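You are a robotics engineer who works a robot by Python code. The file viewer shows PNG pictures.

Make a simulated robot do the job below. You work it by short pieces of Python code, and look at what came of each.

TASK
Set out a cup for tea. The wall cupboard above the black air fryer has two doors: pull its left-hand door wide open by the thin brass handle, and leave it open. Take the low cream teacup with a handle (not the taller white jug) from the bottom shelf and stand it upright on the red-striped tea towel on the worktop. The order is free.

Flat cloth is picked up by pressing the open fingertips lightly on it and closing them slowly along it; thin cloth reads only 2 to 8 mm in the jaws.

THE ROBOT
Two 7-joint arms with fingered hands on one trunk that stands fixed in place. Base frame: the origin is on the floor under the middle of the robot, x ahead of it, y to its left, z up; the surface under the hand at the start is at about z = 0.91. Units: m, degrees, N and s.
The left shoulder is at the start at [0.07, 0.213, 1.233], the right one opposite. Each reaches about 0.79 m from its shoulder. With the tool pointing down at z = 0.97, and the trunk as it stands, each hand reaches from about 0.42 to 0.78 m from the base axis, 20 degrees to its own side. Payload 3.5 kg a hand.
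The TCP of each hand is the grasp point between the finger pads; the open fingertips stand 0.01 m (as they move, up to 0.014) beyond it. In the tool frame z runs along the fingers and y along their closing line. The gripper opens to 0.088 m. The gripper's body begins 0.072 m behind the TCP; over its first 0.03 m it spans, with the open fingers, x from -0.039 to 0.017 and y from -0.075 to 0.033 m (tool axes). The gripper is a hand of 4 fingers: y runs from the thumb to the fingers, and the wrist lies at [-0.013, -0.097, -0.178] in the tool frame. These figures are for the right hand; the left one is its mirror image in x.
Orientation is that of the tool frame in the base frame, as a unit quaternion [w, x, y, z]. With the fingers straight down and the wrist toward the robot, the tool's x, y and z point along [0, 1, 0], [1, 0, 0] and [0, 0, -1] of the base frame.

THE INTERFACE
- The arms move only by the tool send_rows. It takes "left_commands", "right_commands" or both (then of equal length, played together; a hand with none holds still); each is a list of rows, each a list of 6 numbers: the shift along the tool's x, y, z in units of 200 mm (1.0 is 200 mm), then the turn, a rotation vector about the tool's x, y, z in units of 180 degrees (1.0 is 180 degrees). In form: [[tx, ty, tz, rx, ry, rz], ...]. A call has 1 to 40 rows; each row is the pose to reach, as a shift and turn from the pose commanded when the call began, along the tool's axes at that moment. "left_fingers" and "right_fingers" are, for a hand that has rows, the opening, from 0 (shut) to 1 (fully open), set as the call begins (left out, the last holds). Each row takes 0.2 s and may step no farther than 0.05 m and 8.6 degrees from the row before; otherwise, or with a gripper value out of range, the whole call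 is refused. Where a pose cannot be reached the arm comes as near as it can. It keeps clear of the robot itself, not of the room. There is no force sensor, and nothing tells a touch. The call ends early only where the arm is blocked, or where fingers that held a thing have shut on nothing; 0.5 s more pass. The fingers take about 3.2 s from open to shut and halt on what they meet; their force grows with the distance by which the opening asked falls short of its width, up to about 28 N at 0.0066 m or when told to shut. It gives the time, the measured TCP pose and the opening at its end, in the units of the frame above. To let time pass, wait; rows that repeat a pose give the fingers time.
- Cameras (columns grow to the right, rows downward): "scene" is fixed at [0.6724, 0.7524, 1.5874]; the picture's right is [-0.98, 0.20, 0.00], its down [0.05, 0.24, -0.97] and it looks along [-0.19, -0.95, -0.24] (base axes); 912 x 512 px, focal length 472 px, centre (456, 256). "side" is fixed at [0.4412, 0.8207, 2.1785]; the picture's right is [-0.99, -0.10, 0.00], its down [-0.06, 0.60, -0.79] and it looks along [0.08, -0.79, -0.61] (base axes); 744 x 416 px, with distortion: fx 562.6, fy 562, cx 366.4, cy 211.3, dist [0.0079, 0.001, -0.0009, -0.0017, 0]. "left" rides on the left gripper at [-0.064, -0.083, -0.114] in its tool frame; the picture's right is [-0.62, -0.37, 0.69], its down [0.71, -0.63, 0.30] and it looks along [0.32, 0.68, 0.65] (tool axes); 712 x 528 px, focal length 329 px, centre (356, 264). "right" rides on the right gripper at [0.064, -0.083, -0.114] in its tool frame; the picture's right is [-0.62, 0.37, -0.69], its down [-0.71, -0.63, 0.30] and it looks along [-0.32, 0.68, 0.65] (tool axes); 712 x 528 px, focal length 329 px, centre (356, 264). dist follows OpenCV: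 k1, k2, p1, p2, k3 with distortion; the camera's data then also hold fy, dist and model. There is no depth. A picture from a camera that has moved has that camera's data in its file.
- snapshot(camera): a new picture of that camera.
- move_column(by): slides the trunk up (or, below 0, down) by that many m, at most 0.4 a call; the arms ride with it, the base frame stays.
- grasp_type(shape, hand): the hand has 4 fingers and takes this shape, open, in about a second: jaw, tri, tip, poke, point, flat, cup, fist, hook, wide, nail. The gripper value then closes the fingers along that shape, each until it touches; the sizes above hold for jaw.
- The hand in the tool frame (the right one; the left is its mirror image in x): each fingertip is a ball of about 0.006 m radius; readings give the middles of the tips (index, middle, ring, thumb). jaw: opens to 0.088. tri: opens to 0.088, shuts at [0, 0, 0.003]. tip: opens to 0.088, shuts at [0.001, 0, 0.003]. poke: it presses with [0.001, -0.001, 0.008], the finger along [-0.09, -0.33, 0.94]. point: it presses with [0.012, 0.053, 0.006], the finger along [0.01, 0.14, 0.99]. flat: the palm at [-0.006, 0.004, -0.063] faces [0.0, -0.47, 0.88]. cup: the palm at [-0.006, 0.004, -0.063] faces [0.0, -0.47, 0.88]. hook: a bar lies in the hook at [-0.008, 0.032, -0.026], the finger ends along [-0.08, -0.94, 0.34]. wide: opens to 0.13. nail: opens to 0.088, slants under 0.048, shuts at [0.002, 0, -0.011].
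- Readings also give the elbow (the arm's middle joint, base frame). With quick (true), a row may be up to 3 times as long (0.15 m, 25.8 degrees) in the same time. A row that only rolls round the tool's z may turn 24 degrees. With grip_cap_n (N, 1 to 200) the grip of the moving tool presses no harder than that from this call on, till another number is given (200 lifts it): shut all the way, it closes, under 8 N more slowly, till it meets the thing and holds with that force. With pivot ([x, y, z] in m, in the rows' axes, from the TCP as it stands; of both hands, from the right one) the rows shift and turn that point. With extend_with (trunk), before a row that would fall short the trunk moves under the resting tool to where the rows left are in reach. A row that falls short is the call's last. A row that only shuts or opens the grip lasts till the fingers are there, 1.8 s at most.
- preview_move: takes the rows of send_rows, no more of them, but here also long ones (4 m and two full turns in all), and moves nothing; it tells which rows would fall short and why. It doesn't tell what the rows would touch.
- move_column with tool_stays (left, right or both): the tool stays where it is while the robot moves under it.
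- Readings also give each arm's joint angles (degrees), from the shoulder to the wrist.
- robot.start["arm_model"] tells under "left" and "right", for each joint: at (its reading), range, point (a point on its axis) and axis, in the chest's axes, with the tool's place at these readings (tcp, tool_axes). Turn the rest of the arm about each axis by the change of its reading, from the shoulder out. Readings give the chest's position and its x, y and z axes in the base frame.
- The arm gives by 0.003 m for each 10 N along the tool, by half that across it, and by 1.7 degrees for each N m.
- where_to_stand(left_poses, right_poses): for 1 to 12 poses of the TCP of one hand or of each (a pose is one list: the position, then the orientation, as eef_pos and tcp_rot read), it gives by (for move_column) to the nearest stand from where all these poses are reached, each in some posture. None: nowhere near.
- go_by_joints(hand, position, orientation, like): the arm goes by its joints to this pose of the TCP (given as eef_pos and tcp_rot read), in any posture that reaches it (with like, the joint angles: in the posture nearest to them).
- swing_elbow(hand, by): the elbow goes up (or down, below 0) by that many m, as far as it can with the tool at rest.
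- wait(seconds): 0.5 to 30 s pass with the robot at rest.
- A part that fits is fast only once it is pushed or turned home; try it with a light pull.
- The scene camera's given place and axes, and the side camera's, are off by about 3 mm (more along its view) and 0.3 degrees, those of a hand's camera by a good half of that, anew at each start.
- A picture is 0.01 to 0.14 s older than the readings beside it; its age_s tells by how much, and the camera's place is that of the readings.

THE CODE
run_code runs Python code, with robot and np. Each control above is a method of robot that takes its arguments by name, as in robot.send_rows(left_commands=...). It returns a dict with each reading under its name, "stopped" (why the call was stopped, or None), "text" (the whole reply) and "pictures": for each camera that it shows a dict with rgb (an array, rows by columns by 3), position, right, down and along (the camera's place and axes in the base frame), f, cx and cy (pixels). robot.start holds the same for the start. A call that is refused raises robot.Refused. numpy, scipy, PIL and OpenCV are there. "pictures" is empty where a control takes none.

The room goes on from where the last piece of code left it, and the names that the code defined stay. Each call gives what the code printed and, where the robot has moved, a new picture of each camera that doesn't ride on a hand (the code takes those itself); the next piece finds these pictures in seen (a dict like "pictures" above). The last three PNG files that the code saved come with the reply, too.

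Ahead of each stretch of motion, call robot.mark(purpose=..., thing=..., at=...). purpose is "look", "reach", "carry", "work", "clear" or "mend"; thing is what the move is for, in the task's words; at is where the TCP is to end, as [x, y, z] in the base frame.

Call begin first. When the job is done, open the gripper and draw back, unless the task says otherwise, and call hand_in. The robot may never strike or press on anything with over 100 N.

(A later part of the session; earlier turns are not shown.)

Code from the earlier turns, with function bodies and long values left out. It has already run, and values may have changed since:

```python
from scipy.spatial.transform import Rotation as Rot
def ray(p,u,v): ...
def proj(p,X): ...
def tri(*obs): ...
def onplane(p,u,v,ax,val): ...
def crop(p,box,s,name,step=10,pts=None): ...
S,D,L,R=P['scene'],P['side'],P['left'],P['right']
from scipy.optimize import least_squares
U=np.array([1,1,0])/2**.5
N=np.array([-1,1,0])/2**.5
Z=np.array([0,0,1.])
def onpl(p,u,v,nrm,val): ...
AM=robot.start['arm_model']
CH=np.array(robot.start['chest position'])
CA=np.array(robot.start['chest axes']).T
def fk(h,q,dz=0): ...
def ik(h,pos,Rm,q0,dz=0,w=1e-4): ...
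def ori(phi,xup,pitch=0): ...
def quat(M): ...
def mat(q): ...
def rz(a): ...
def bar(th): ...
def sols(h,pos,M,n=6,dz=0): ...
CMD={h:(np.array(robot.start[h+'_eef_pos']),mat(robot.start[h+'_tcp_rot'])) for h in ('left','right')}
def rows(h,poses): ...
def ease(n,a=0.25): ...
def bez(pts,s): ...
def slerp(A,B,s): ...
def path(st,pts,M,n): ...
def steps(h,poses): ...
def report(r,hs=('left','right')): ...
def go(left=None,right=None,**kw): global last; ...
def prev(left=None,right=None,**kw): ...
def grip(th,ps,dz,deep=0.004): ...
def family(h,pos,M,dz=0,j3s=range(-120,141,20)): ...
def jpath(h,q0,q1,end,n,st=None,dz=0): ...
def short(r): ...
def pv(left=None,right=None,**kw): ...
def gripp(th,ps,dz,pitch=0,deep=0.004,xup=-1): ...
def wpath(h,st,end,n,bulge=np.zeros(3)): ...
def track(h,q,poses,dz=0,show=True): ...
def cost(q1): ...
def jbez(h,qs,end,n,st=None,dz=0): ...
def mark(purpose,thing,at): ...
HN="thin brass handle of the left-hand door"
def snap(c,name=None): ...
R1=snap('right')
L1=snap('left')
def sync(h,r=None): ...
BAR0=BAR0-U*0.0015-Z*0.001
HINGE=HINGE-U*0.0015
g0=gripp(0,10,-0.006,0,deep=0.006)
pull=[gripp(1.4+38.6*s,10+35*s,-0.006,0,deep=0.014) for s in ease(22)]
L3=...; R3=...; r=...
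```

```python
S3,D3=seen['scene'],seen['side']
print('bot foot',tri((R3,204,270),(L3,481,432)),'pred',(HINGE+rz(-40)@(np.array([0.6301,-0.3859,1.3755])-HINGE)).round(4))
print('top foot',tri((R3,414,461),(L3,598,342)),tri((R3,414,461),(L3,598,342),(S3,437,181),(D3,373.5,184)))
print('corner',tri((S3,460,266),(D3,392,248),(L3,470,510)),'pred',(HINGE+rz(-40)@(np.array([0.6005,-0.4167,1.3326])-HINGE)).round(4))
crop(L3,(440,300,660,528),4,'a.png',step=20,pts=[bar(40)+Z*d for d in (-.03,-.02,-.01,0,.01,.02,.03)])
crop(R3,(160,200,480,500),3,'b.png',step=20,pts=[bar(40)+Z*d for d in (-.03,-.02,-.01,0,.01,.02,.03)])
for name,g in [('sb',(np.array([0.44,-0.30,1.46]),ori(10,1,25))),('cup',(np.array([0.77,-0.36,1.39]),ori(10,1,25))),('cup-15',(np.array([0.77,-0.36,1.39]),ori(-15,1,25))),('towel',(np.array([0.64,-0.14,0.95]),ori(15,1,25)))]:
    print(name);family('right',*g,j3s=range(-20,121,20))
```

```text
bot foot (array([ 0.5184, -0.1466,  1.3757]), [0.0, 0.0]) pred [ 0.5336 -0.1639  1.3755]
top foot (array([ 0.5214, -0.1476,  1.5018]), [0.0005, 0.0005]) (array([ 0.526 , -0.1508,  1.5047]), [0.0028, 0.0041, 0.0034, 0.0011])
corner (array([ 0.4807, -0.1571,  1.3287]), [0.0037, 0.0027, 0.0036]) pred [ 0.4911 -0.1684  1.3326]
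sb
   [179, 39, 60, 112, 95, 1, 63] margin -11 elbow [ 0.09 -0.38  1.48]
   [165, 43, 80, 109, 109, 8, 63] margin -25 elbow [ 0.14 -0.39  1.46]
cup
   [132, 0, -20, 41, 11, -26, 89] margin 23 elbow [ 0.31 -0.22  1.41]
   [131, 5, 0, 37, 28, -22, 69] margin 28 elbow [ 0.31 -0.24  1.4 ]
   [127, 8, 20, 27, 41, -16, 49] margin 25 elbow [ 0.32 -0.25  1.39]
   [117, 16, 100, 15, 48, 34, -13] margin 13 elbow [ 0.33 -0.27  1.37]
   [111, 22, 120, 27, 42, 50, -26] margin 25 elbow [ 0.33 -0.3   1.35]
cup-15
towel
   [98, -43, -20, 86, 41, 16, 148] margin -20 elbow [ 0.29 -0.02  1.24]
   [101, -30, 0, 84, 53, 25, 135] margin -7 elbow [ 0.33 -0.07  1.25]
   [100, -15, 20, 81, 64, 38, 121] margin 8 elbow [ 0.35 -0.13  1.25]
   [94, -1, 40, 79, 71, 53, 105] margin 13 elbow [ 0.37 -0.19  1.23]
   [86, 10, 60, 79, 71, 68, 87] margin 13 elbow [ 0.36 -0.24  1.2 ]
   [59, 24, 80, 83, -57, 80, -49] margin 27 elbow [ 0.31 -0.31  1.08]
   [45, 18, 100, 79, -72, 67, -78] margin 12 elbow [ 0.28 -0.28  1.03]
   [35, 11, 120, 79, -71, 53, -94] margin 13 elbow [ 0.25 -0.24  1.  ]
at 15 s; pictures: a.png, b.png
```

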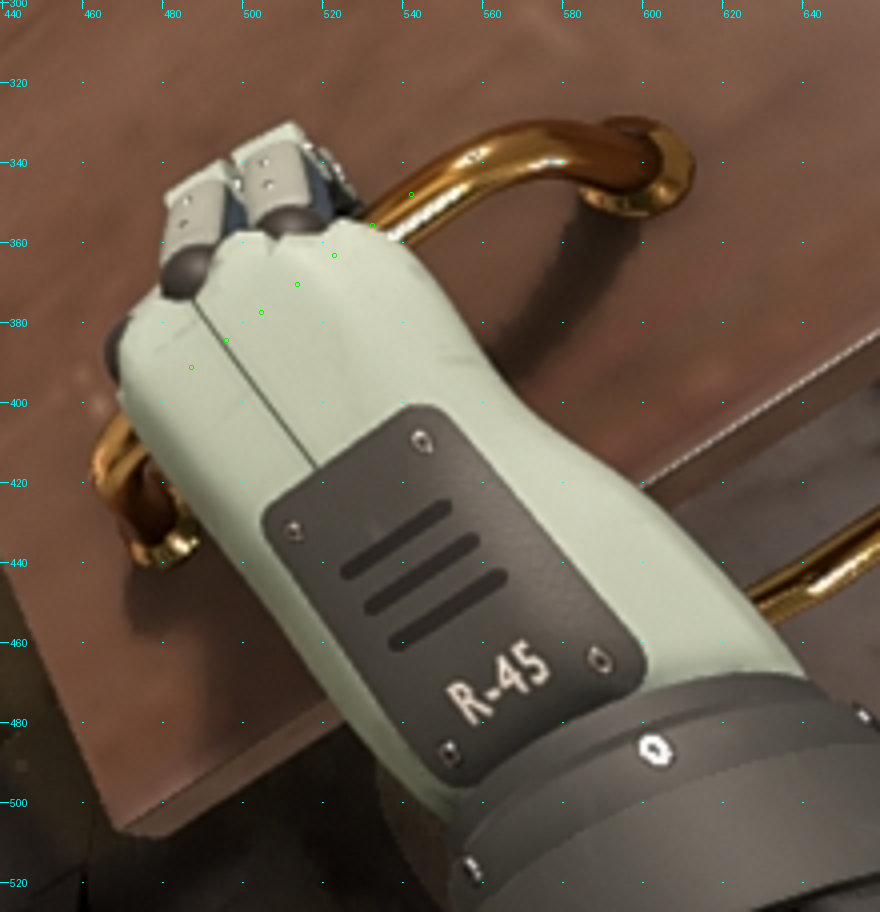

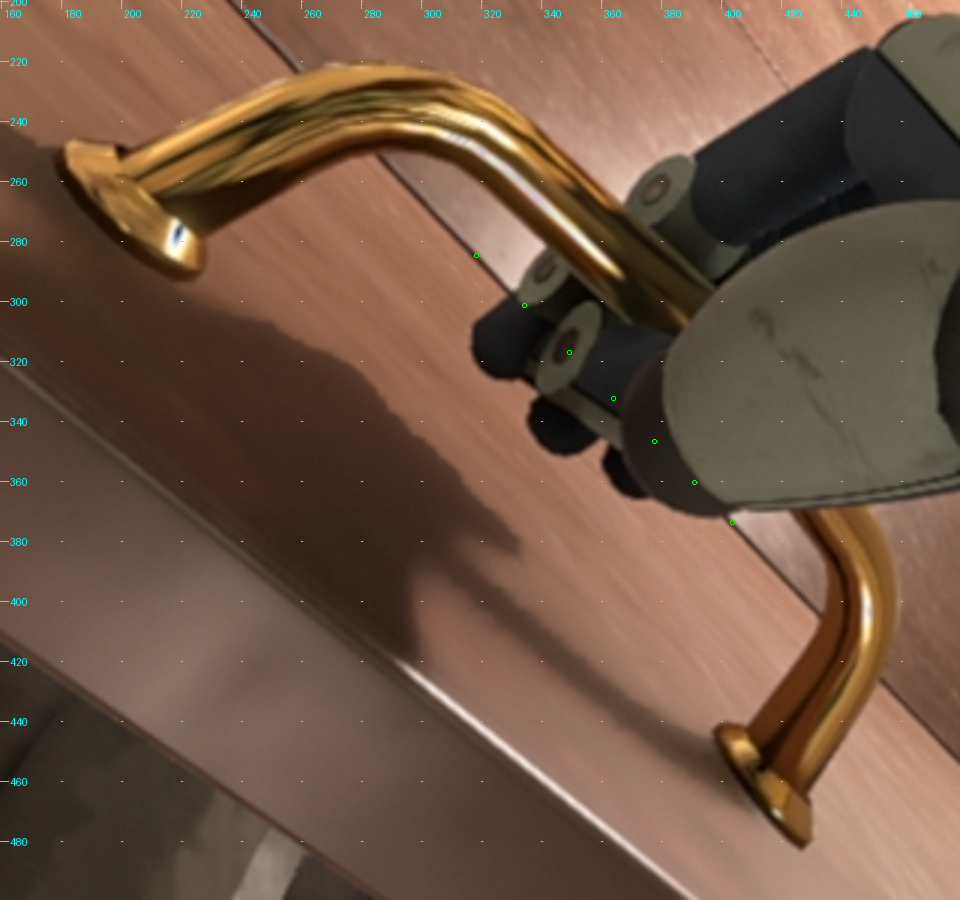

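```python
HINGE=np.array([0.876,-0.132,0]);BAR0=np.array([0.598,-0.356,1.440]);NF=-0.716
def fkv(h,Q,dz=0):
    m=AM[h];n=len(Q);Rm=np.tile(np.eye(3),(n,1,1));t=np.zeros((n,3));pts=[]
    for i in range(7):
        a=np.array(m['axis'][i]);a=a/np.linalg.norm(a);p=np.array(m['point'][i])
        pts.append(Rm@p+t)
        K=np.array([[0,-a[2],a[1]],[a[2],0,-a[0]],[-a[1],a[0],0]]);an=np.radians(Q[:,i]-m['at'][i])[:,None,None]
        Ri=np.eye(3)+np.sin(an)*K+(1-np.cos(an))*(K@K)
        t=t+np.einsum('nij,nj->ni',Rm,p-Ri@p);Rm=Rm@Ri
    c=CH+[0,0,dz]
    return c+(Rm@np.array(m['tcp'])+t)@CA.T,CA@Rm@np.array(m['tool_axes']).T,c+np.stack(pts,1)@CA.T
def hs(h,op):
    s=np.array([[0.005,op,0,.008],[-0.023,op,0,.008],[0,-op,0,.008],[0.005,op*.6+.02,-.028,.012],[-0.027,op*.6+.02,-.028,.012],[-.01,0,-.072,.032],[0,-op*.4-.022,-.04,.014],[-.012,-.035,-.10,.036],[-.013,-.065,-.135,.04],[-.013,-.097,-.178,.042],[.07,-.088,-.12,.03]])
    if h=='left': s[:,0]*=-1
    return s
def boxd(X,o,ax,lo,hi):
    Y=(X-o)@np.array(ax).T;d=np.maximum(np.array(lo)-Y,Y-np.array(hi))
    return np.linalg.norm(np.maximum(d,0),axis=-1)+np.minimum(d.max(-1),0)
def obst(th):
    a=rz(-th)@(-U);n=rz(-th)@N;F=[U,N,Z];O=np.zeros(3)
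    return {'door':(HINGE,[a,n,Z],[0,-.022,1.33],[.40,0,2.1]),'handle':(HINGE,[a,n,Z],[.348,0,1.37],[.362,.046,1.51]),
     'rdoor':(O,F,[-.28,NF-.02,1.33],[.127,NF,2.1]),'rhandle':(O,F,[.07,NF,1.37],[.086,NF+.047,1.51]),
     'neigh':(O,F,[.508,-1.1,1.33],[1.5,NF,2.1]),'floor':(O,F,[-.28,-1.1,1.33],[.53,NF-.02,1.35])}
def clear(h,poses,th,op,extra={}):
    s=hs(h,op);X=np.array([p+s[:,:3]@M.T for p,M in poses])
    return {k:(round(float((boxd(X,*b)-s[:,3]).min()),3),int((boxd(X,*b)-s[:,3]).min(1).argmin())) for k,b in {**obst(th),**extra}.items()}
from scipy.special import comb
def plan(h,q0,qg,endres,th,op,dz=0,K=5,marg=0.03,jm=14):
    rg=np.array(AM[h]['range']);ss=np.linspace(0,1,21);B=np.stack([comb(K,k)*ss**k*(1-ss)**(K-k) for k in range(K+1)],1)
    s=hs(h,op);ob=obst(th)
    def f(x):
        Q=B@np.vstack([q0,x.reshape(K,7)]);p,M,pts=fkv(h,Q,dz)
        X=p[:,None]+np.einsum('nij,kj->nki',M,s[:,:3])
        res=[np.diff(p,axis=0).ravel()*3,np.diff(M,axis=0).ravel()*.3,np.diff(Q,axis=0).ravel()*.004,
          np.maximum(0,rg[:,0]+jm-Q).ravel()*.01,np.maximum(0,Q-rg[:,1]+jm).ravel()*.01,endres(p[-1],M[-1],Q[-1])]
        for b in ob.values(): res.append(np.minimum(0,boxd(X,*b)-s[:,3]-marg*np.minimum(1,ss*5+.3)[:,None]).ravel()*15)
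        return np.concatenate(res)
    x0=np.array([q0+(qg-q0)*k/K for k in range(1,K+1)]).ravel()
    sol=least_squares(f,x0,max_nfev=80);return np.vstack([q0,sol.x.reshape(K,7)])
def showq(h,C,dz=0):
    for t in np.linspace(0,1,11):
        q=bez(C,t);p,M,pts=fk(h,q,dz);print(p.round(3),q.round().astype(int),'z',M[:,2].round(2),'x',M[:,0].round(2),'el',pts[3].round(2))
qn=np.array(last['right_joint angles'])
backR=(CMD['right'][0]-CMD['right'][1][:,2]*0.06,CMD['right'][1])
qb,e=ik('right',*backR,qn,w=3e-4);print(qb.round(),e,bar(43))
tg=(np.array([0.50,-0.29,1.45]),ori(30,1,25))
C=plan('right',qb,np.array([155,30,50,100,50,-10,60.]),lambda p,M,q:np.r_[(p-tg[0])*10,(M-tg[1]).ravel()*1],43,0.02)
showq('right',C)
```

```text
[161.  14.  73. 113.  80.  25. -80.] 0.00018385196169319804 [ 0.51991604 -0.10622769  1.44      ]
[ 0.495 -0.094  1.434] [161  14  73 113  80  25 -80] z [ 0.77 -0.64 -0.  ] x [-0. -0. -1.] el [ 0.17 -0.26  1.51]
[ 0.474 -0.094  1.437] [158  31  82 122  72  25 -78] z [ 0.89 -0.42 -0.19] x [-0.07  0.29 -0.95] el [ 0.17 -0.34  1.48]
[ 0.447 -0.107  1.445] [156  43  89 127  69  22 -69] z [ 0.91 -0.25 -0.32] x [-0.14  0.54 -0.83] el [ 0.16 -0.39  1.45]
[ 0.429 -0.129  1.449] [156  50  93 130  69  19 -57] z [ 0.89 -0.12 -0.43] x [-0.21  0.74 -0.64] el [ 0.15 -0.42  1.43]
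[ 0.424 -0.155  1.451] [156  56  95 131  70  17 -45] z [ 0.85 -0.   -0.52] x [-0.24  0.89 -0.4 ] el [ 0.14 -0.44  1.41]
[ 0.429 -0.181  1.452] [156  61  93 129  71  16 -33] z [ 0.81  0.12 -0.57] x [-0.22  0.97 -0.11] el [ 0.14 -0.46  1.39]
[ 0.442 -0.208  1.452] [156  64  91 127  70  16 -21] z [ 0.78  0.25 -0.58] x [-0.17  0.97  0.19] el [ 0.13 -0.47  1.37]
[ 0.461 -0.231  1.451] [156  66  87 124  69  17  -9] z [ 0.75  0.38 -0.54] x [-0.1   0.88  0.47] el [ 0.13 -0.47  1.36]
[ 0.48  -0.251  1.45 ] [156  67  84 119  68  17   4] z [ 0.74  0.48 -0.47] x [-0.01  0.71  0.71] el [ 0.13 -0.47  1.36]
[ 0.498 -0.268  1.448] [157  64  80 114  71  14  19] z [ 0.74  0.53 -0.42] x [0.13 0.49 0.86] el [ 0.14 -0.46  1.37]
[ 0.503 -0.29   1.449] [162  56  74 106  80   9  37] z [ 0.78  0.49 -0.4 ] x [0.33 0.23 0.92] el [ 0.14 -0.44  1.41]
at 15 s; pictures: none, as the robot has not moved
```

```python
tg=(np.array([0.50,-0.28,1.44]),ori(42,1,25))
C=plan('right',qb,C[-1],lambda p,M,q:np.r_[(p-tg[0])*6,(M-tg[1]).ravel()*1],43,0.02,marg=0.035)
showq('right',C)
endR=fk('right',C[-1])[:2]
def cam(h,p,M):
    m=1 if h=='right' else -1
    return dict(position=p+M@[m*.064,-.083,-.114],right=M@[-.62,m*.37,-m*.69],down=M@[-m*.71,-.63,.30],along=M@[-m*.32,.68,.65],f=329,cx=356,cy=264)
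print(proj(cam('right',*endR),[U*u+N*n+Z*1.35 for u in (.18,.32,.48) for n in (-.76,-.9)]).round())
def retime(st,poses,n,wa=0.25,smooth=0):
    a=[st]+poses;p=np.array([x[0] for x in a]);Rr=Rot.from_matrix([x[1] for x in a])
    d=np.r_[0,np.cumsum(np.hypot(np.linalg.norm(np.diff(p,axis=0),axis=1),wa*(Rr[:-1].inv()*Rr[1:]).magnitude())+1e-9)]
    from scipy.spatial.transform import Slerp
    sl=Slerp(d,Rr);t=np.minimum(ease(n,0.2)*d[-1],d[-1])
    return [(np.array([np.interp(x,d,p[:,i]) for i in range(3)]),sl(x).as_matrix()) for x in t]
ret=retime(CMD['right'],[backR]+jbez('right',list(C),endR,40,st=backR),32)
print(steps('right',ret),clear('right',ret[5:],43,0.02))
sync('left')
gl=grip(43,10,0.006,deep=0.006);preL=(gl[0]-gl[1][:,2]*0.05,gl[1])
pl=[CMD['left']]*18+path(CMD['left'],[preL[0]-preL[1][:,2]*0.04,preL[0]],preL[1],14)
r=pv(right=ret,left=pl)
r=pv(right=ret[1::2]+[ret[-1]]*11,left=pl[1::2]+[grip(t,10+35*(t-43)/47,0.006,0.02) for t in np.arange(43,96,5)])
```

```text
[ 0.495 -0.094  1.434] [161  14  73 113  80  25 -80] z [ 0.77 -0.64 -0.  ] x [-0. -0. -1.] el [ 0.17 -0.26  1.51]
[ 0.471 -0.091  1.435] [158  31  83 122  72  24 -78] z [ 0.89 -0.41 -0.2 ] x [-0.08  0.28 -0.96] el [ 0.17 -0.34  1.48]
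[ 0.442 -0.105  1.441] [156  42  90 127  69  20 -69] z [ 0.91 -0.24 -0.34] x [-0.17  0.52 -0.83] el [ 0.16 -0.39  1.45]
[ 0.424 -0.126  1.444] [156  50  94 130  70  16 -58] z [ 0.88 -0.11 -0.46] x [-0.25  0.72 -0.65] el [ 0.15 -0.42  1.43]
[ 0.417 -0.15   1.444] [156  56  96 130  70  13 -46] z [ 0.83  0.01 -0.55] x [-0.28  0.87 -0.41] el [ 0.14 -0.44  1.41]
[ 0.42  -0.175  1.445] [156  61  95 129  70  11 -35] z [ 0.78  0.14 -0.61] x [-0.27  0.95 -0.13] el [ 0.14 -0.46  1.39]
[ 0.432 -0.2    1.445] [156  65  92 127  70  11 -24] z [ 0.73  0.27 -0.62] x [-0.22  0.96  0.16] el [ 0.13 -0.47  1.37]
[ 0.449 -0.222  1.444] [156  67  89 123  69  10 -12] z [ 0.69  0.4  -0.6 ] x [-0.14  0.89  0.44] el [ 0.13 -0.47  1.36]
[ 0.469 -0.241  1.442] [156  67  85 118  69   9   0] z [ 0.66  0.51 -0.55] x [-0.02  0.74  0.67] el [ 0.13 -0.47  1.36]
[ 0.488 -0.258  1.44 ] [156  65  82 113  70   7  13] z [ 0.65  0.59 -0.48] x [0.13 0.54 0.83] el [ 0.13 -0.47  1.37]
[ 0.501 -0.278  1.439] [158  62  78 107  74   4  26] z [ 0.67  0.62 -0.41] x [0.29 0.3  0.91] el [ 0.14 -0.46  1.38]
[[419. 235.]
 [440. 179.]
 [311. 239.]
 [350. 189.]
 [221. 242.]
 [271. 197.]]
(np.float64(0.019), np.float64(7.4)) {'door': (0.031, 0), 'handle': (0.017, 0), 'rdoor': (0.122, 26), 'rhandle': (0.081, 26), 'neigh': (0.362, 0), 'floor': (0.16, 26)}
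    ['every row is in reach']
    ['every row is in reach']
at 15 s; pictures: scene, side
```

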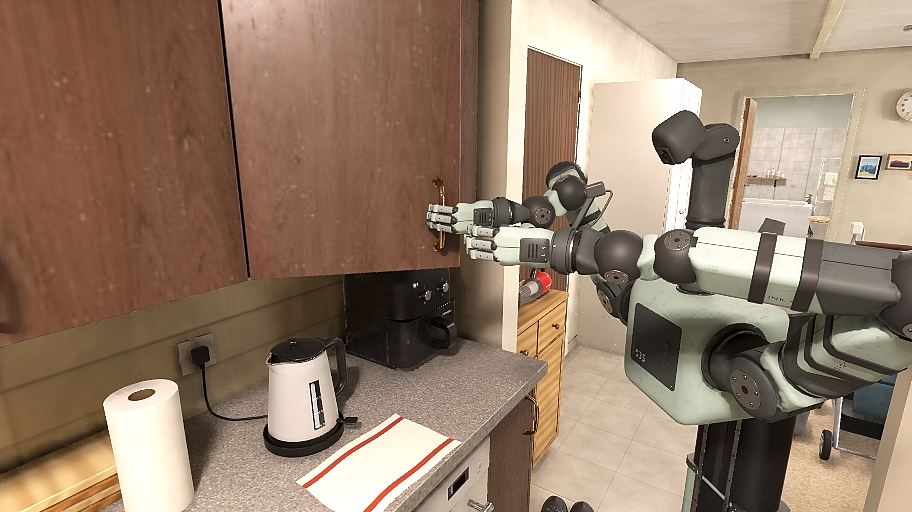

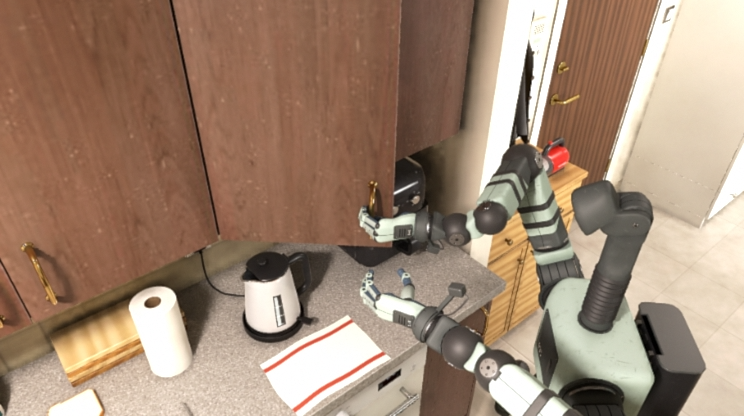

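```python
mark('clear',HN,endR[0])
r=go(right=[CMD['right']],right_fingers=0.3)
print(r['right_fingertips'])
R4=snap('right');L4=snap('left')
```

```text
stopped None clock 17.2 chest [0.0034, 0.0006, 1.2341]
left [0.4811, 0.0585, 1.4485] err [-0.0016 -0.0001  0.0004] [ 0.1 -0.2 -0. ] w 0.044 q [169.2, 46.8, 41.5, 121.8, 6.7, 11.3, 49.5] elbow [0.131, 0.4144, 1.441]
right [0.5419, -0.1328, 1.434] err [ 0.0007 -0.0005 -0.    ] [ 0.3 -0.   0.1] w 0.0268 q [156.3, 22.1, 68.8, 110.0, 71.9, 31.1, -91.8] elbow [0.1946, -0.3012, 1.4879]
[[0.0048, 0.0192, 0.0036], [-0.0087, 0.0197, 0.0036], [-0.0235, 0.0187, 0.0], [0.0006, -0.0199, 0.0018]]
at 17 s; pictures: scene, side, right.png, left.png
```

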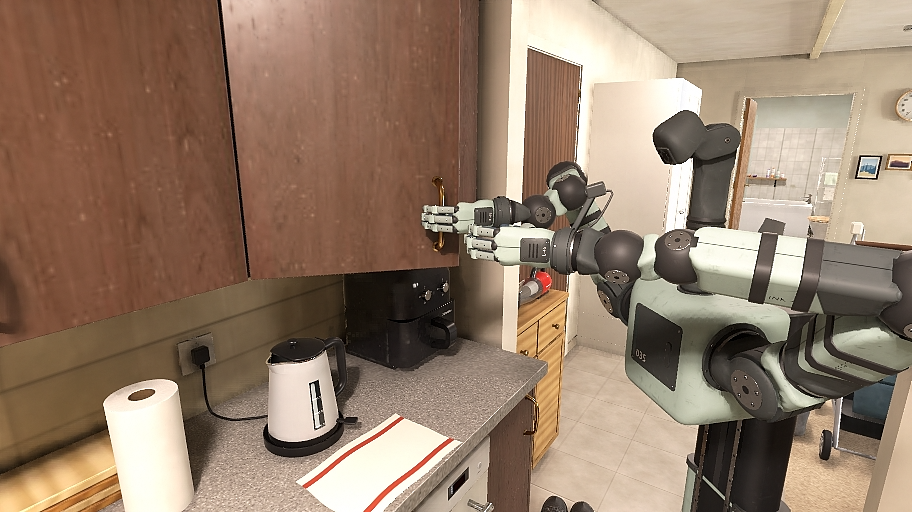

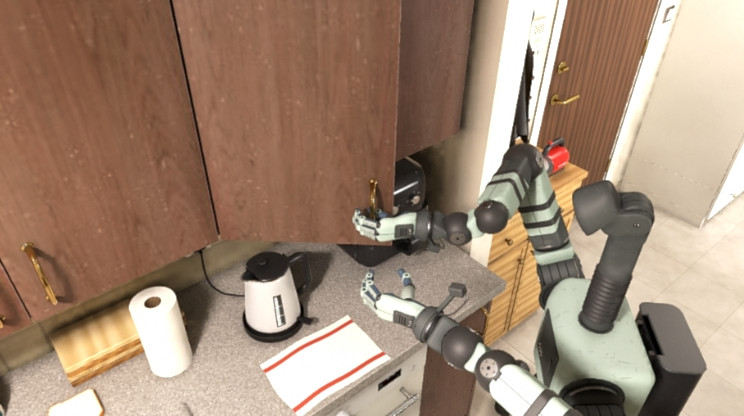

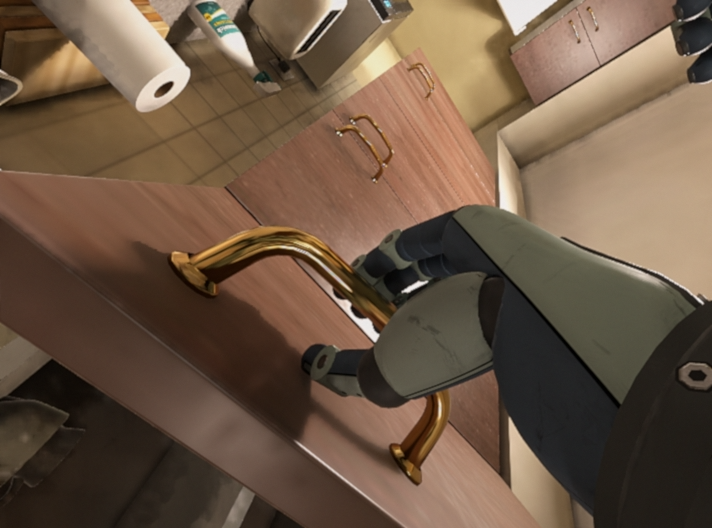

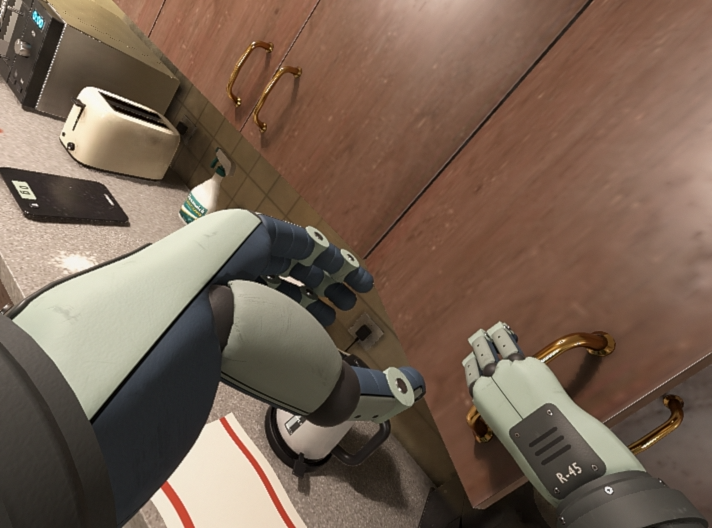

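```python
backR=(CMD['right'][0]-CMD['right'][1][:,2]*0.06+CMD['right'][1][:,1]*0.003,CMD['right'][1])
ret=retime(CMD['right'],[backR]+jbez('right',list(C),endR,40,st=backR),30)
print(steps('right',ret))
r=go(right=ret)
R5=snap('right');L5=snap('left')
```

```text
(np.float64(0.021), np.float64(7.9))
stopped None clock 24.1 chest [0.0022, -0.0006, 1.2334]
left [0.4806, 0.0566, 1.4476] err [-0.0021 -0.002  -0.0005] [ 0.2 -0.  -0. ] w 0.044 q [169.1, 46.8, 41.5, 121.7, 6.7, 11.3, 49.5] elbow [0.131, 0.4144, 1.441]
right [0.5016, -0.2789, 1.4381] err [ 0.0005 -0.0007 -0.0008] [ 0.3 -0.5 -0.1] w 0.0268 q [150.7, 63.0, 88.1, 106.7, 78.0, 5.9, 25.9] elbow [0.1492, -0.4612, 1.3723]
at 24 s; pictures: scene, side, right.png, left.png
```

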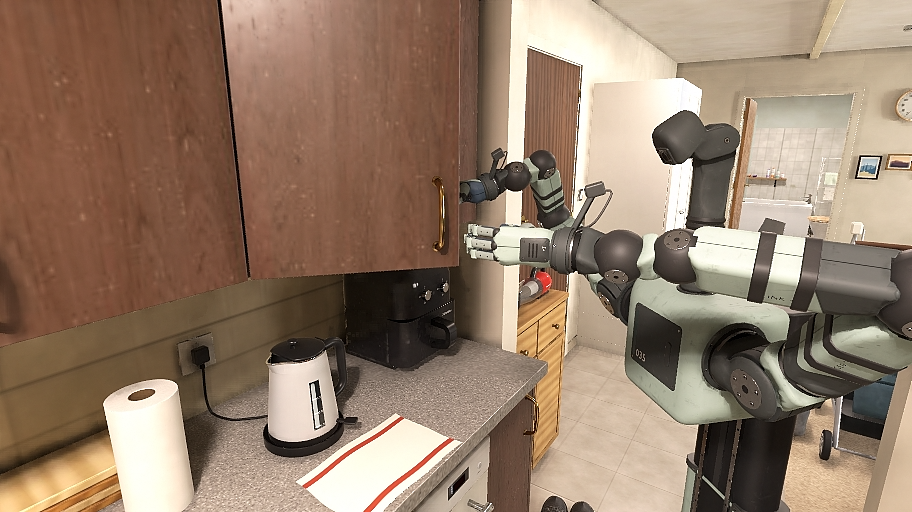

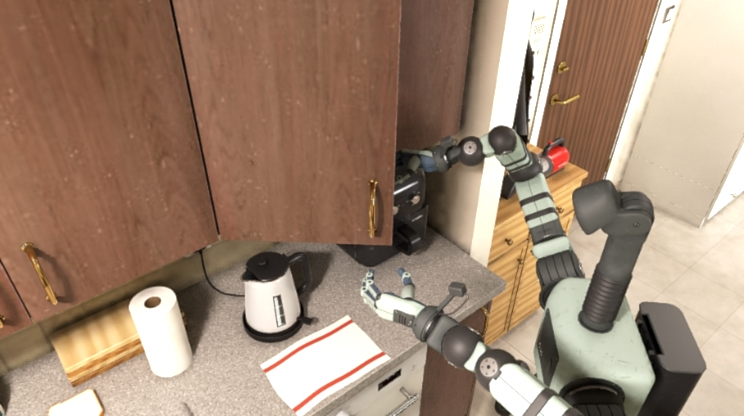

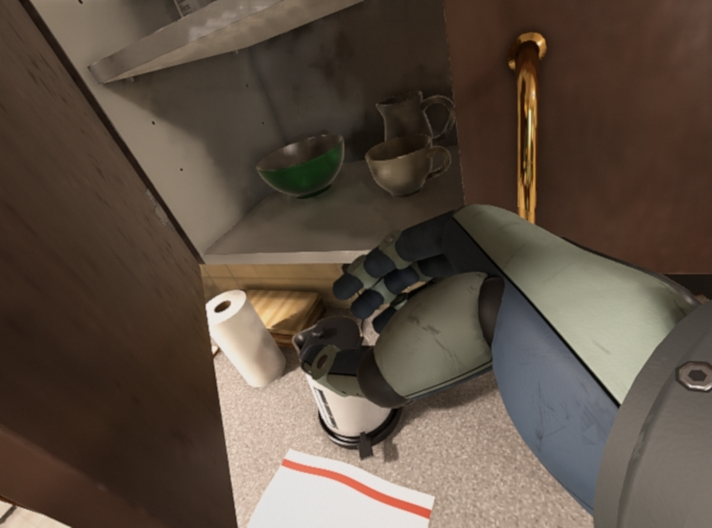

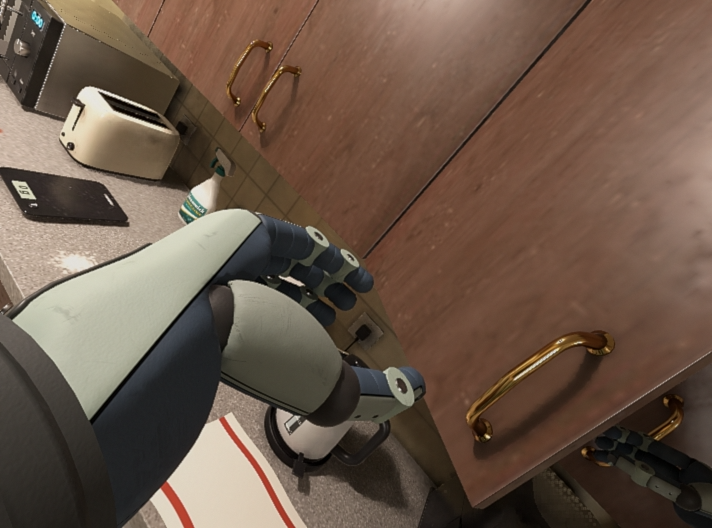

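```python
print(tri((R4,192,274),(L5,483,431)),tri((R4,406,465),(L5,600,343)))
th=42.5
gl=grip(th,10,0.006,deep=0.012)
pl=path(CMD['left'],[gl[0]-gl[1][:,2]*0.08,gl[0]],gl[1],12)
def gripL(t,ps):
    p,M=grip(t,ps,0.006,deep=0.028);return p-M[:,1]*0.003,M
pullL=[gripL(45+41*s,12.5+28*s) for s in ease(22)]
r=pv(left=pl+pullL+[gripL(92,44)])
_=track('left',last['left_joint angles'],pl[2::3]+pullL[3::3]+[gripL(92,44)])
crop(L5,(440,300,660,528),4,'a.png',step=20,pts=[bar(th)+Z*d for d in (-.03,-.02,-.01,0,.01,.02,.03)])
def bright(p,g=0.6): return {**p,'rgb':(255*(p['rgb']/255.)**g).astype(np.uint8)}
crop(bright(R5),(340,80,480,220),7,'b.png',step=10)
```

```text
(array([ 0.5212, -0.1534,  1.3762]), [0.0013, 0.0013]) (array([ 0.5229, -0.1538,  1.5043]), [0.0012, 0.0012])
    ['every row is in reach']
    [0.49  0.025 1.447] [165, 40, 44, 119, 5, 15, 52] e 0.0001 m 5 [0.15 0.39 1.46]
    [ 0.504 -0.037  1.447] [160, 29, 49, 113, 6, 19, 58] e 0.0001 m 10 [0.18 0.34 1.48]
    [ 0.516 -0.094  1.446] [156, 19, 52, 105, 7, 21, 62] e 0.0001 m 14 [0.2  0.29 1.49]
    [ 0.522 -0.121  1.446] [154, 14, 54, 101, 8, 21, 64] e 0.0 m 16 [0.21 0.26 1.49]
    [ 0.527 -0.1    1.446] [154, 18, 52, 102, 4, 19, 60] e 0.0001 m 16 [0.21 0.28 1.48]
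    [ 0.536 -0.058  1.446] [153, 25, 49, 103, -2, 13, 53] e 0.0001 m 17 [0.21 0.32 1.47]
    [ 0.551 -0.014  1.446] [151, 31, 46, 101, -7, 6, 47] e 0.0001 m 19 [0.22 0.35 1.45]
    [0.571 0.027 1.446] [148, 36, 44, 95, -12, -4, 43] e 0.0001 m 22 [0.22 0.37 1.43]
    [0.597 0.065 1.446] [143, 37, 43, 86, -17, -14, 41] e 0.0002 m 27 [0.23 0.38 1.42]
    [0.621 0.093 1.446] [137, 37, 44, 75, -20, -23, 42] e 0.0002 m 33 [0.25 0.37 1.4 ]
    [0.63  0.102 1.446] [135, 37, 45, 70, -22, -26, 42] e 0.0001 m 35 [0.26 0.37 1.39]
    [0.657 0.126 1.446] [125, 33, 52, 53, -25, -39, 44] e 0.0005 m 45 [0.29 0.36 1.37]
at 24 s; pictures: scene, side, a.png, b.png
```

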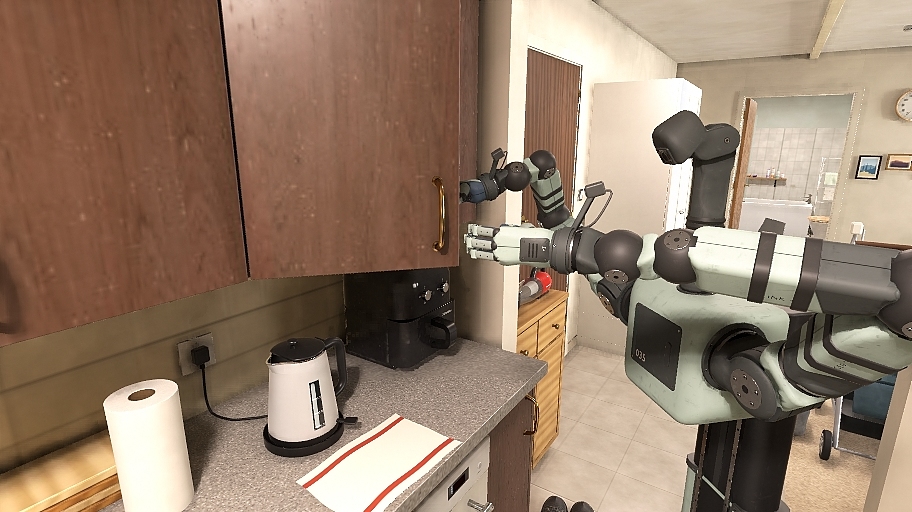

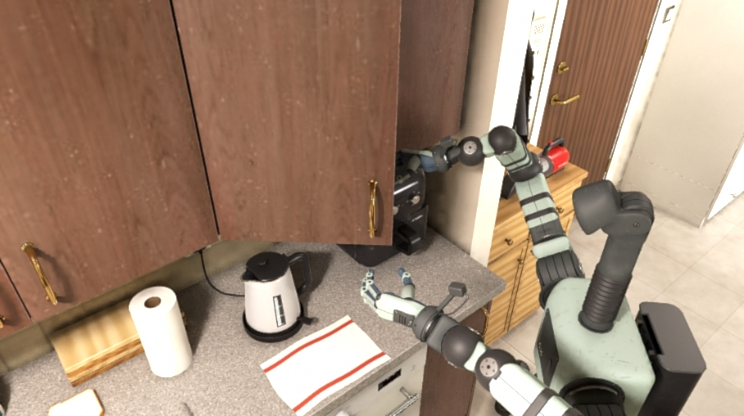

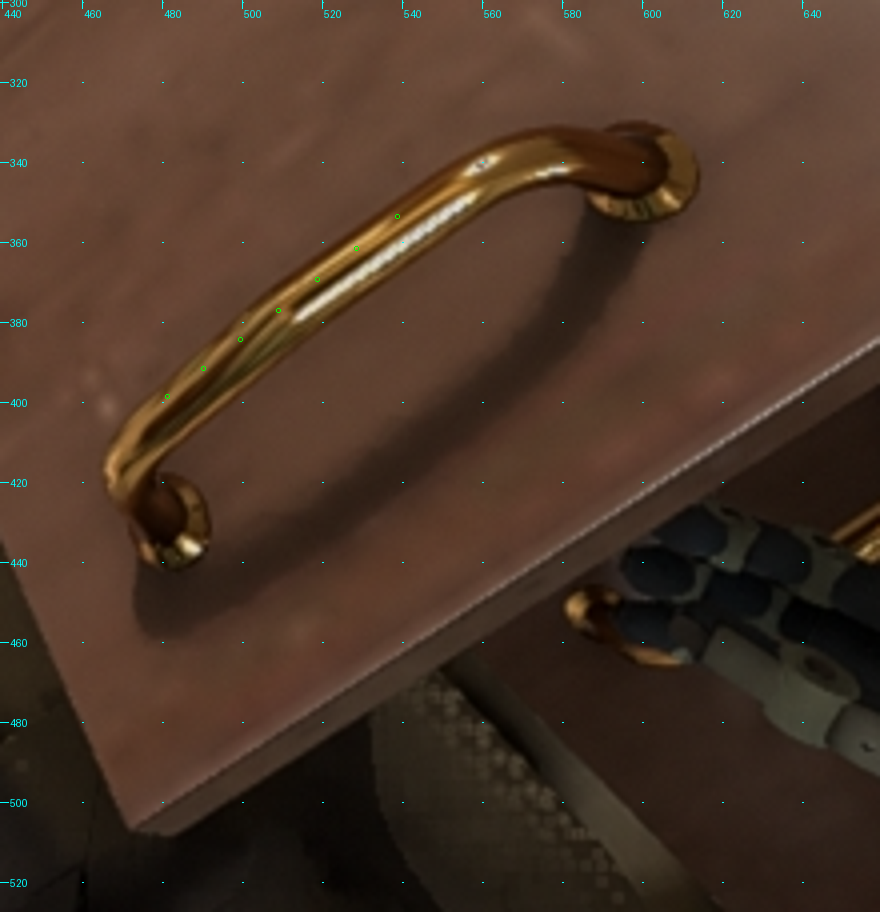

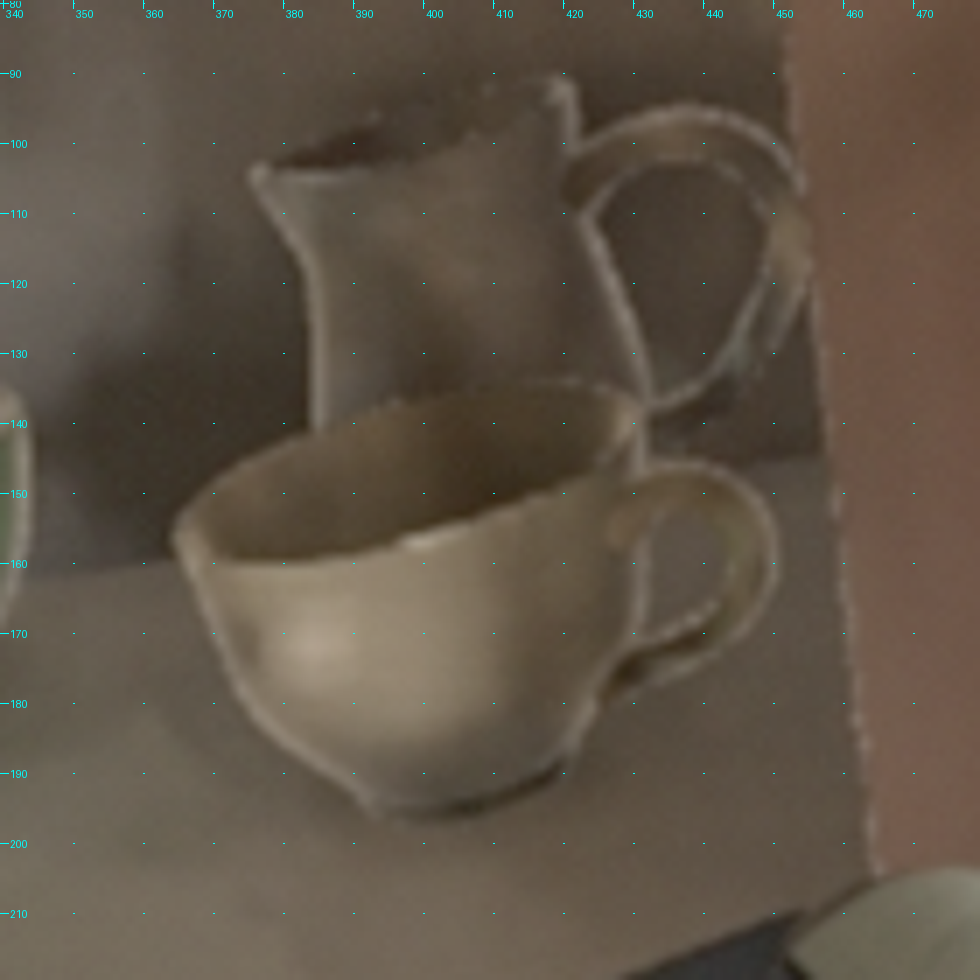

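```python
gl=grip(42.2,10,0.006,deep=0.014)
pl=path(CMD['left'],[gl[0]-gl[1][:,2]*0.08,gl[0]],gl[1],11)
mark('reach',HN,gl[0])
r=go(left=pl,left_fingers=0.4)
sync('left')
r=go(left=[CMD['left']],left_fingers=0.0)
print(r['left_fingertips'])
L6=snap('left')
```

```text
stopped None clock 27.2 chest [0.002, -0.0009, 1.2328]
left [0.5197, -0.1275, 1.4455] err [-0.003  -0.0026 -0.0005] [-0.   0.3 -0.1] w 0.0349 q [149.4, 16.7, 61.8, 101.5, 14.6, 21.7, 60.2] elbow [0.227, 0.2747, 1.4752]
right [0.5019, -0.28, 1.438] err [ 0.0008 -0.0018 -0.0009] [ 0.3 -0.5 -0.1] w 0.0268 q [150.9, 62.9, 88.2, 106.8, 78.1, 5.8, 26.0] elbow [0.1492, -0.4612, 1.3723]
stopped None clock 29.1 chest [0.0023, -0.0009, 1.2328]
left [0.5196, -0.1275, 1.4458] err [-0.0001  0.      0.0003] [-0.1 -0.  -0.1] w 0.0009 q [149.5, 16.8, 61.8, 101.5, 14.6, 21.7, 60.2] elbow [0.2287, 0.2731, 1.4765]
right [0.5019, -0.28, 1.438] err [ 0.0008 -0.0018 -0.0009] [ 0.3 -0.5 -0.1] w 0.0268 q [150.9, 63.0, 88.2, 106.8, 78.2, 5.8, 26.0] elbow [0.1492, -0.4612, 1.3723]
[[-0.0051, 0.0095, 0.0026], [0.0088, 0.0053, 0.0034], [0.0227, 0.0119, -0.0003], [-0.0002, -0.0025, 0.0018]]
at 29 s; pictures: scene, side, left.png
```

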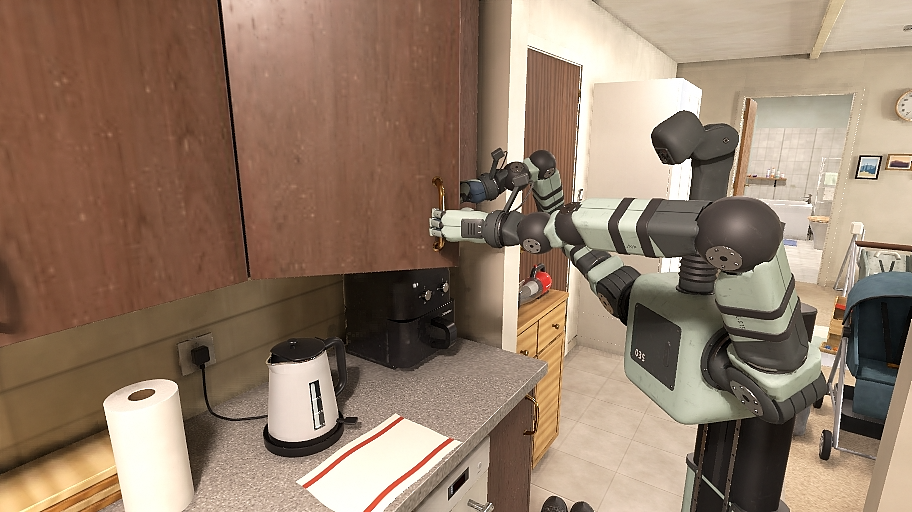

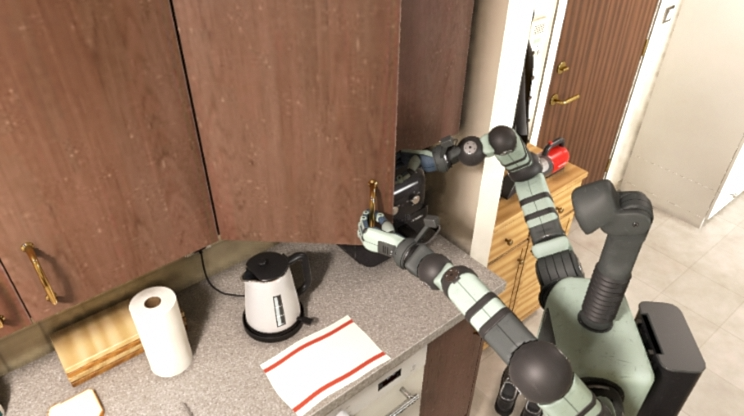

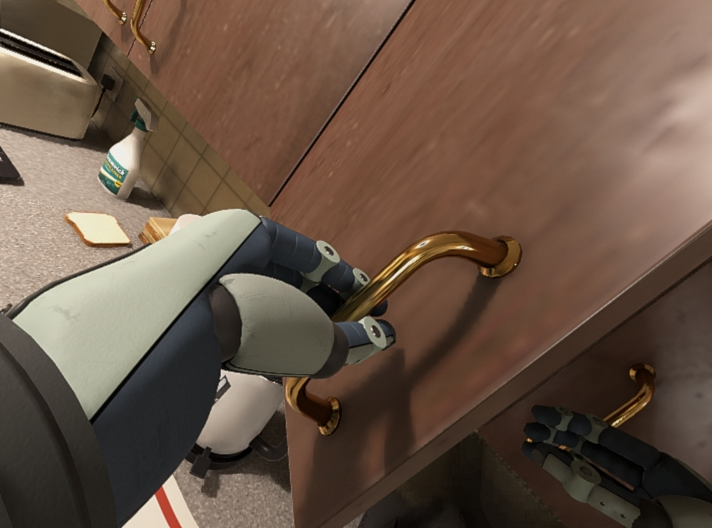

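```python
off=CMD['left'][1].T@(bar(42.4)-CMD['left'][0]);print(off)
def gripL(t,ps,o=None):
    M=ori(-45-t+ps,-1);return bar(t)-M@(off if o is None else o),M
pullL=[gripL(42.4+44.6*s,10.2+30*s,off+np.array([0,0,-0.004])*s) for s in ease(22)]
print(steps('left',pullL));r=pv(left=pullL)
if 'every row' in r['text']:
    mark('work','left-hand door of the wall cupboard',pullL[-1][0])
    r=go(left=pullL)
    print(r['left_fingertips'])
    R7=snap('right');L7=snap('left')
```

```text
[ 0.00548843  0.00386887 -0.01711386]
(np.float64(0.017), np.float64(0.9))
    ['every row is in reach']
stopped None clock 33.9 chest [0.0071, -0.0048, 1.2324]
left [0.6361, 0.1079, 1.4446] err [ 0.0029 -0.005  -0.0009] [ 0.3  0.1 -0.7] w 0.0001 q [130.9, 39.2, 53.8, 68.3, -16.3, -32.0, 36.9] elbow [0.2646, 0.3823, 1.3819]
right [0.5024, -0.2814, 1.4367] err [ 0.0013 -0.0032 -0.0022] [ 0.4 -0.3 -0.1] w 0.0268 q [151.2, 62.9, 88.4, 107.2, 78.5, 5.7, 26.4] elbow [0.1506, -0.4635, 1.3733]
[[-0.0061, 0.0052, 0.0014], [0.0093, -0.0038, -0.0009], [0.0223, 0.0021, -0.0019], [-0.0005, 0.0131, -0.0047]]
at 34 s; pictures: scene, side, right.png, left.png
```

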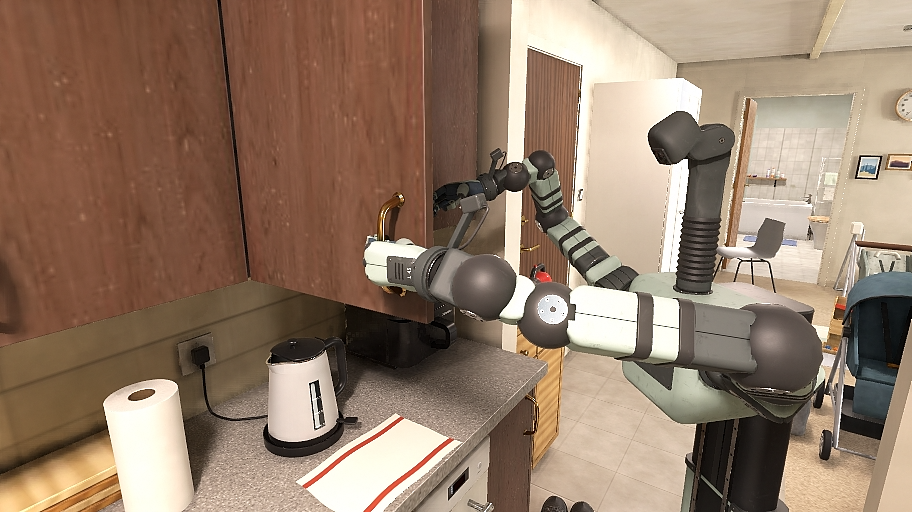

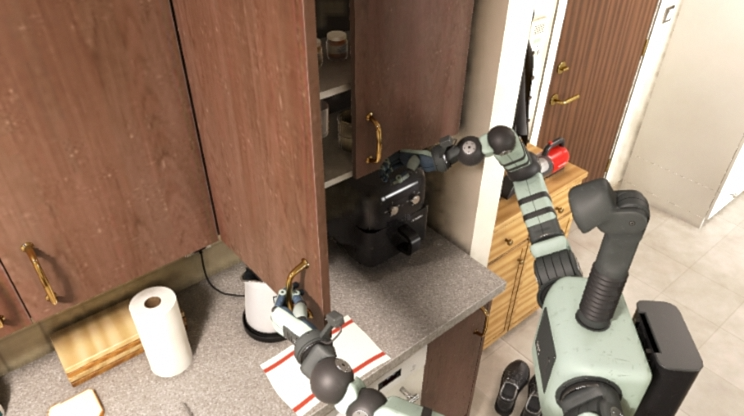

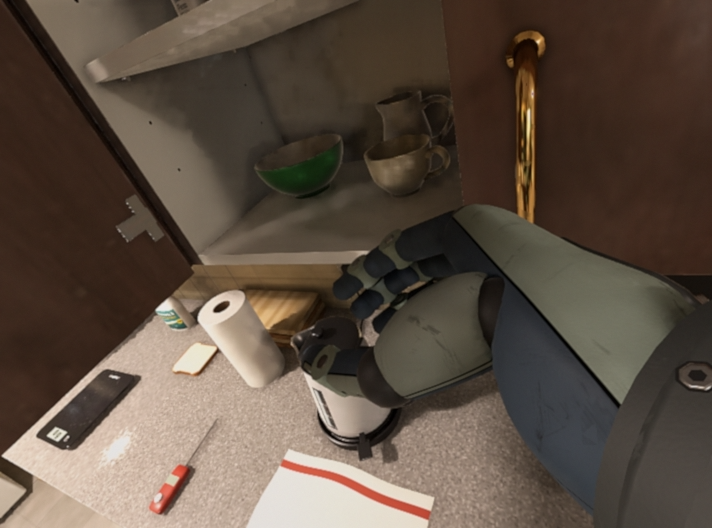

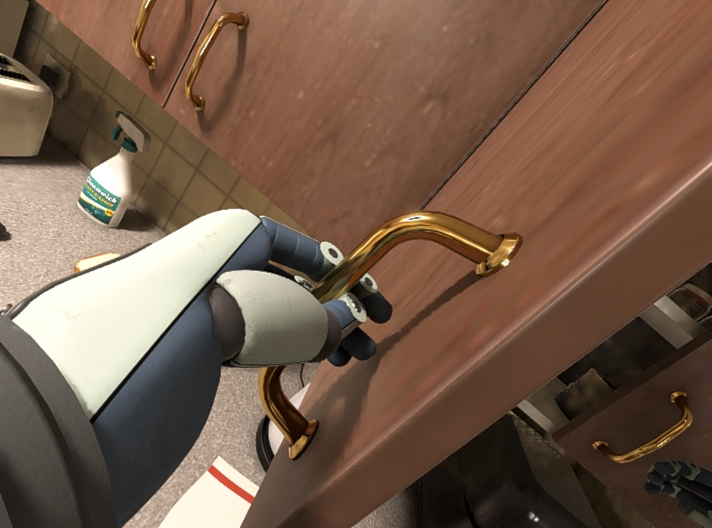

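```python
S7,D7=seen['scene'],seen['side']
c=tri((S7,426,323),(D7,323,320),(R7,2,455));print('corner',c)
print('top foot',tri((S7,400,199),(D7,305,264),(L7,498,254)))
tf=onplane(L7,498,254,2,1.504);bf=onplane(L7,304,439,2,1.376);print(tf,bf)
print('before',onplane(L6,499,257,2,1.504),onplane(L6,329,416,2,1.376))
a=onplane(S7,253,280,2,1.331);b=onplane(S7,426,323,2,1.331);print(a,b,np.degrees(np.arctan2(*(b-a)[[1,0]])))
a=onplane(D7,221,241,2,1.331);b=onplane(D7,323,320,2,1.331);print(a,b,np.degrees(np.arctan2(*(b-a)[[1,0]])))
a=onplane(R7,194,274,2,1.331);b=onplane(R7,2,455,2,1.331);print(a,b,np.degrees(np.arctan2(*(b-a)[[1,0]])))
print('pred foot 87',HINGE+rz(-87)@(np.array([0.626,-0.384,1.5])-HINGE),bar(87))
crop(bright(D7),(300,70,400,200),8,'a.png')
crop(bright(L7),(500,260,712,480),4,'b.png',step=20)
```

```text
corner (array([0.6184, 0.0379, 1.3133]), [0.0417, 0.0211, 0.0595])
top foot (array([0.6217, 0.1055, 1.5048]), [0.0006, 0.0014, 0.0011])
[0.6256 0.0956 1.504 ] [0.6202 0.1069 1.376 ]
before [ 0.5033 -0.1291  1.504 ] [ 0.5221 -0.1496  1.376 ]
[ 0.8771 -0.1406  1.331 ] [0.5915 0.1287 1.331 ] 136.6825603302863
[ 0.8781 -0.1355  1.331 ] [0.6037 0.0789 1.331 ] 141.9980261126293
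[ 0.8648 -0.1478  1.331 ] [0.6796 0.029  1.331 ] 136.32927677910786
pred foot 87 [0.61126137 0.10446872 1.5       ] [0.63775759 0.13389576 1.44      ]
at 34 s; pictures: a.png, b.png
```

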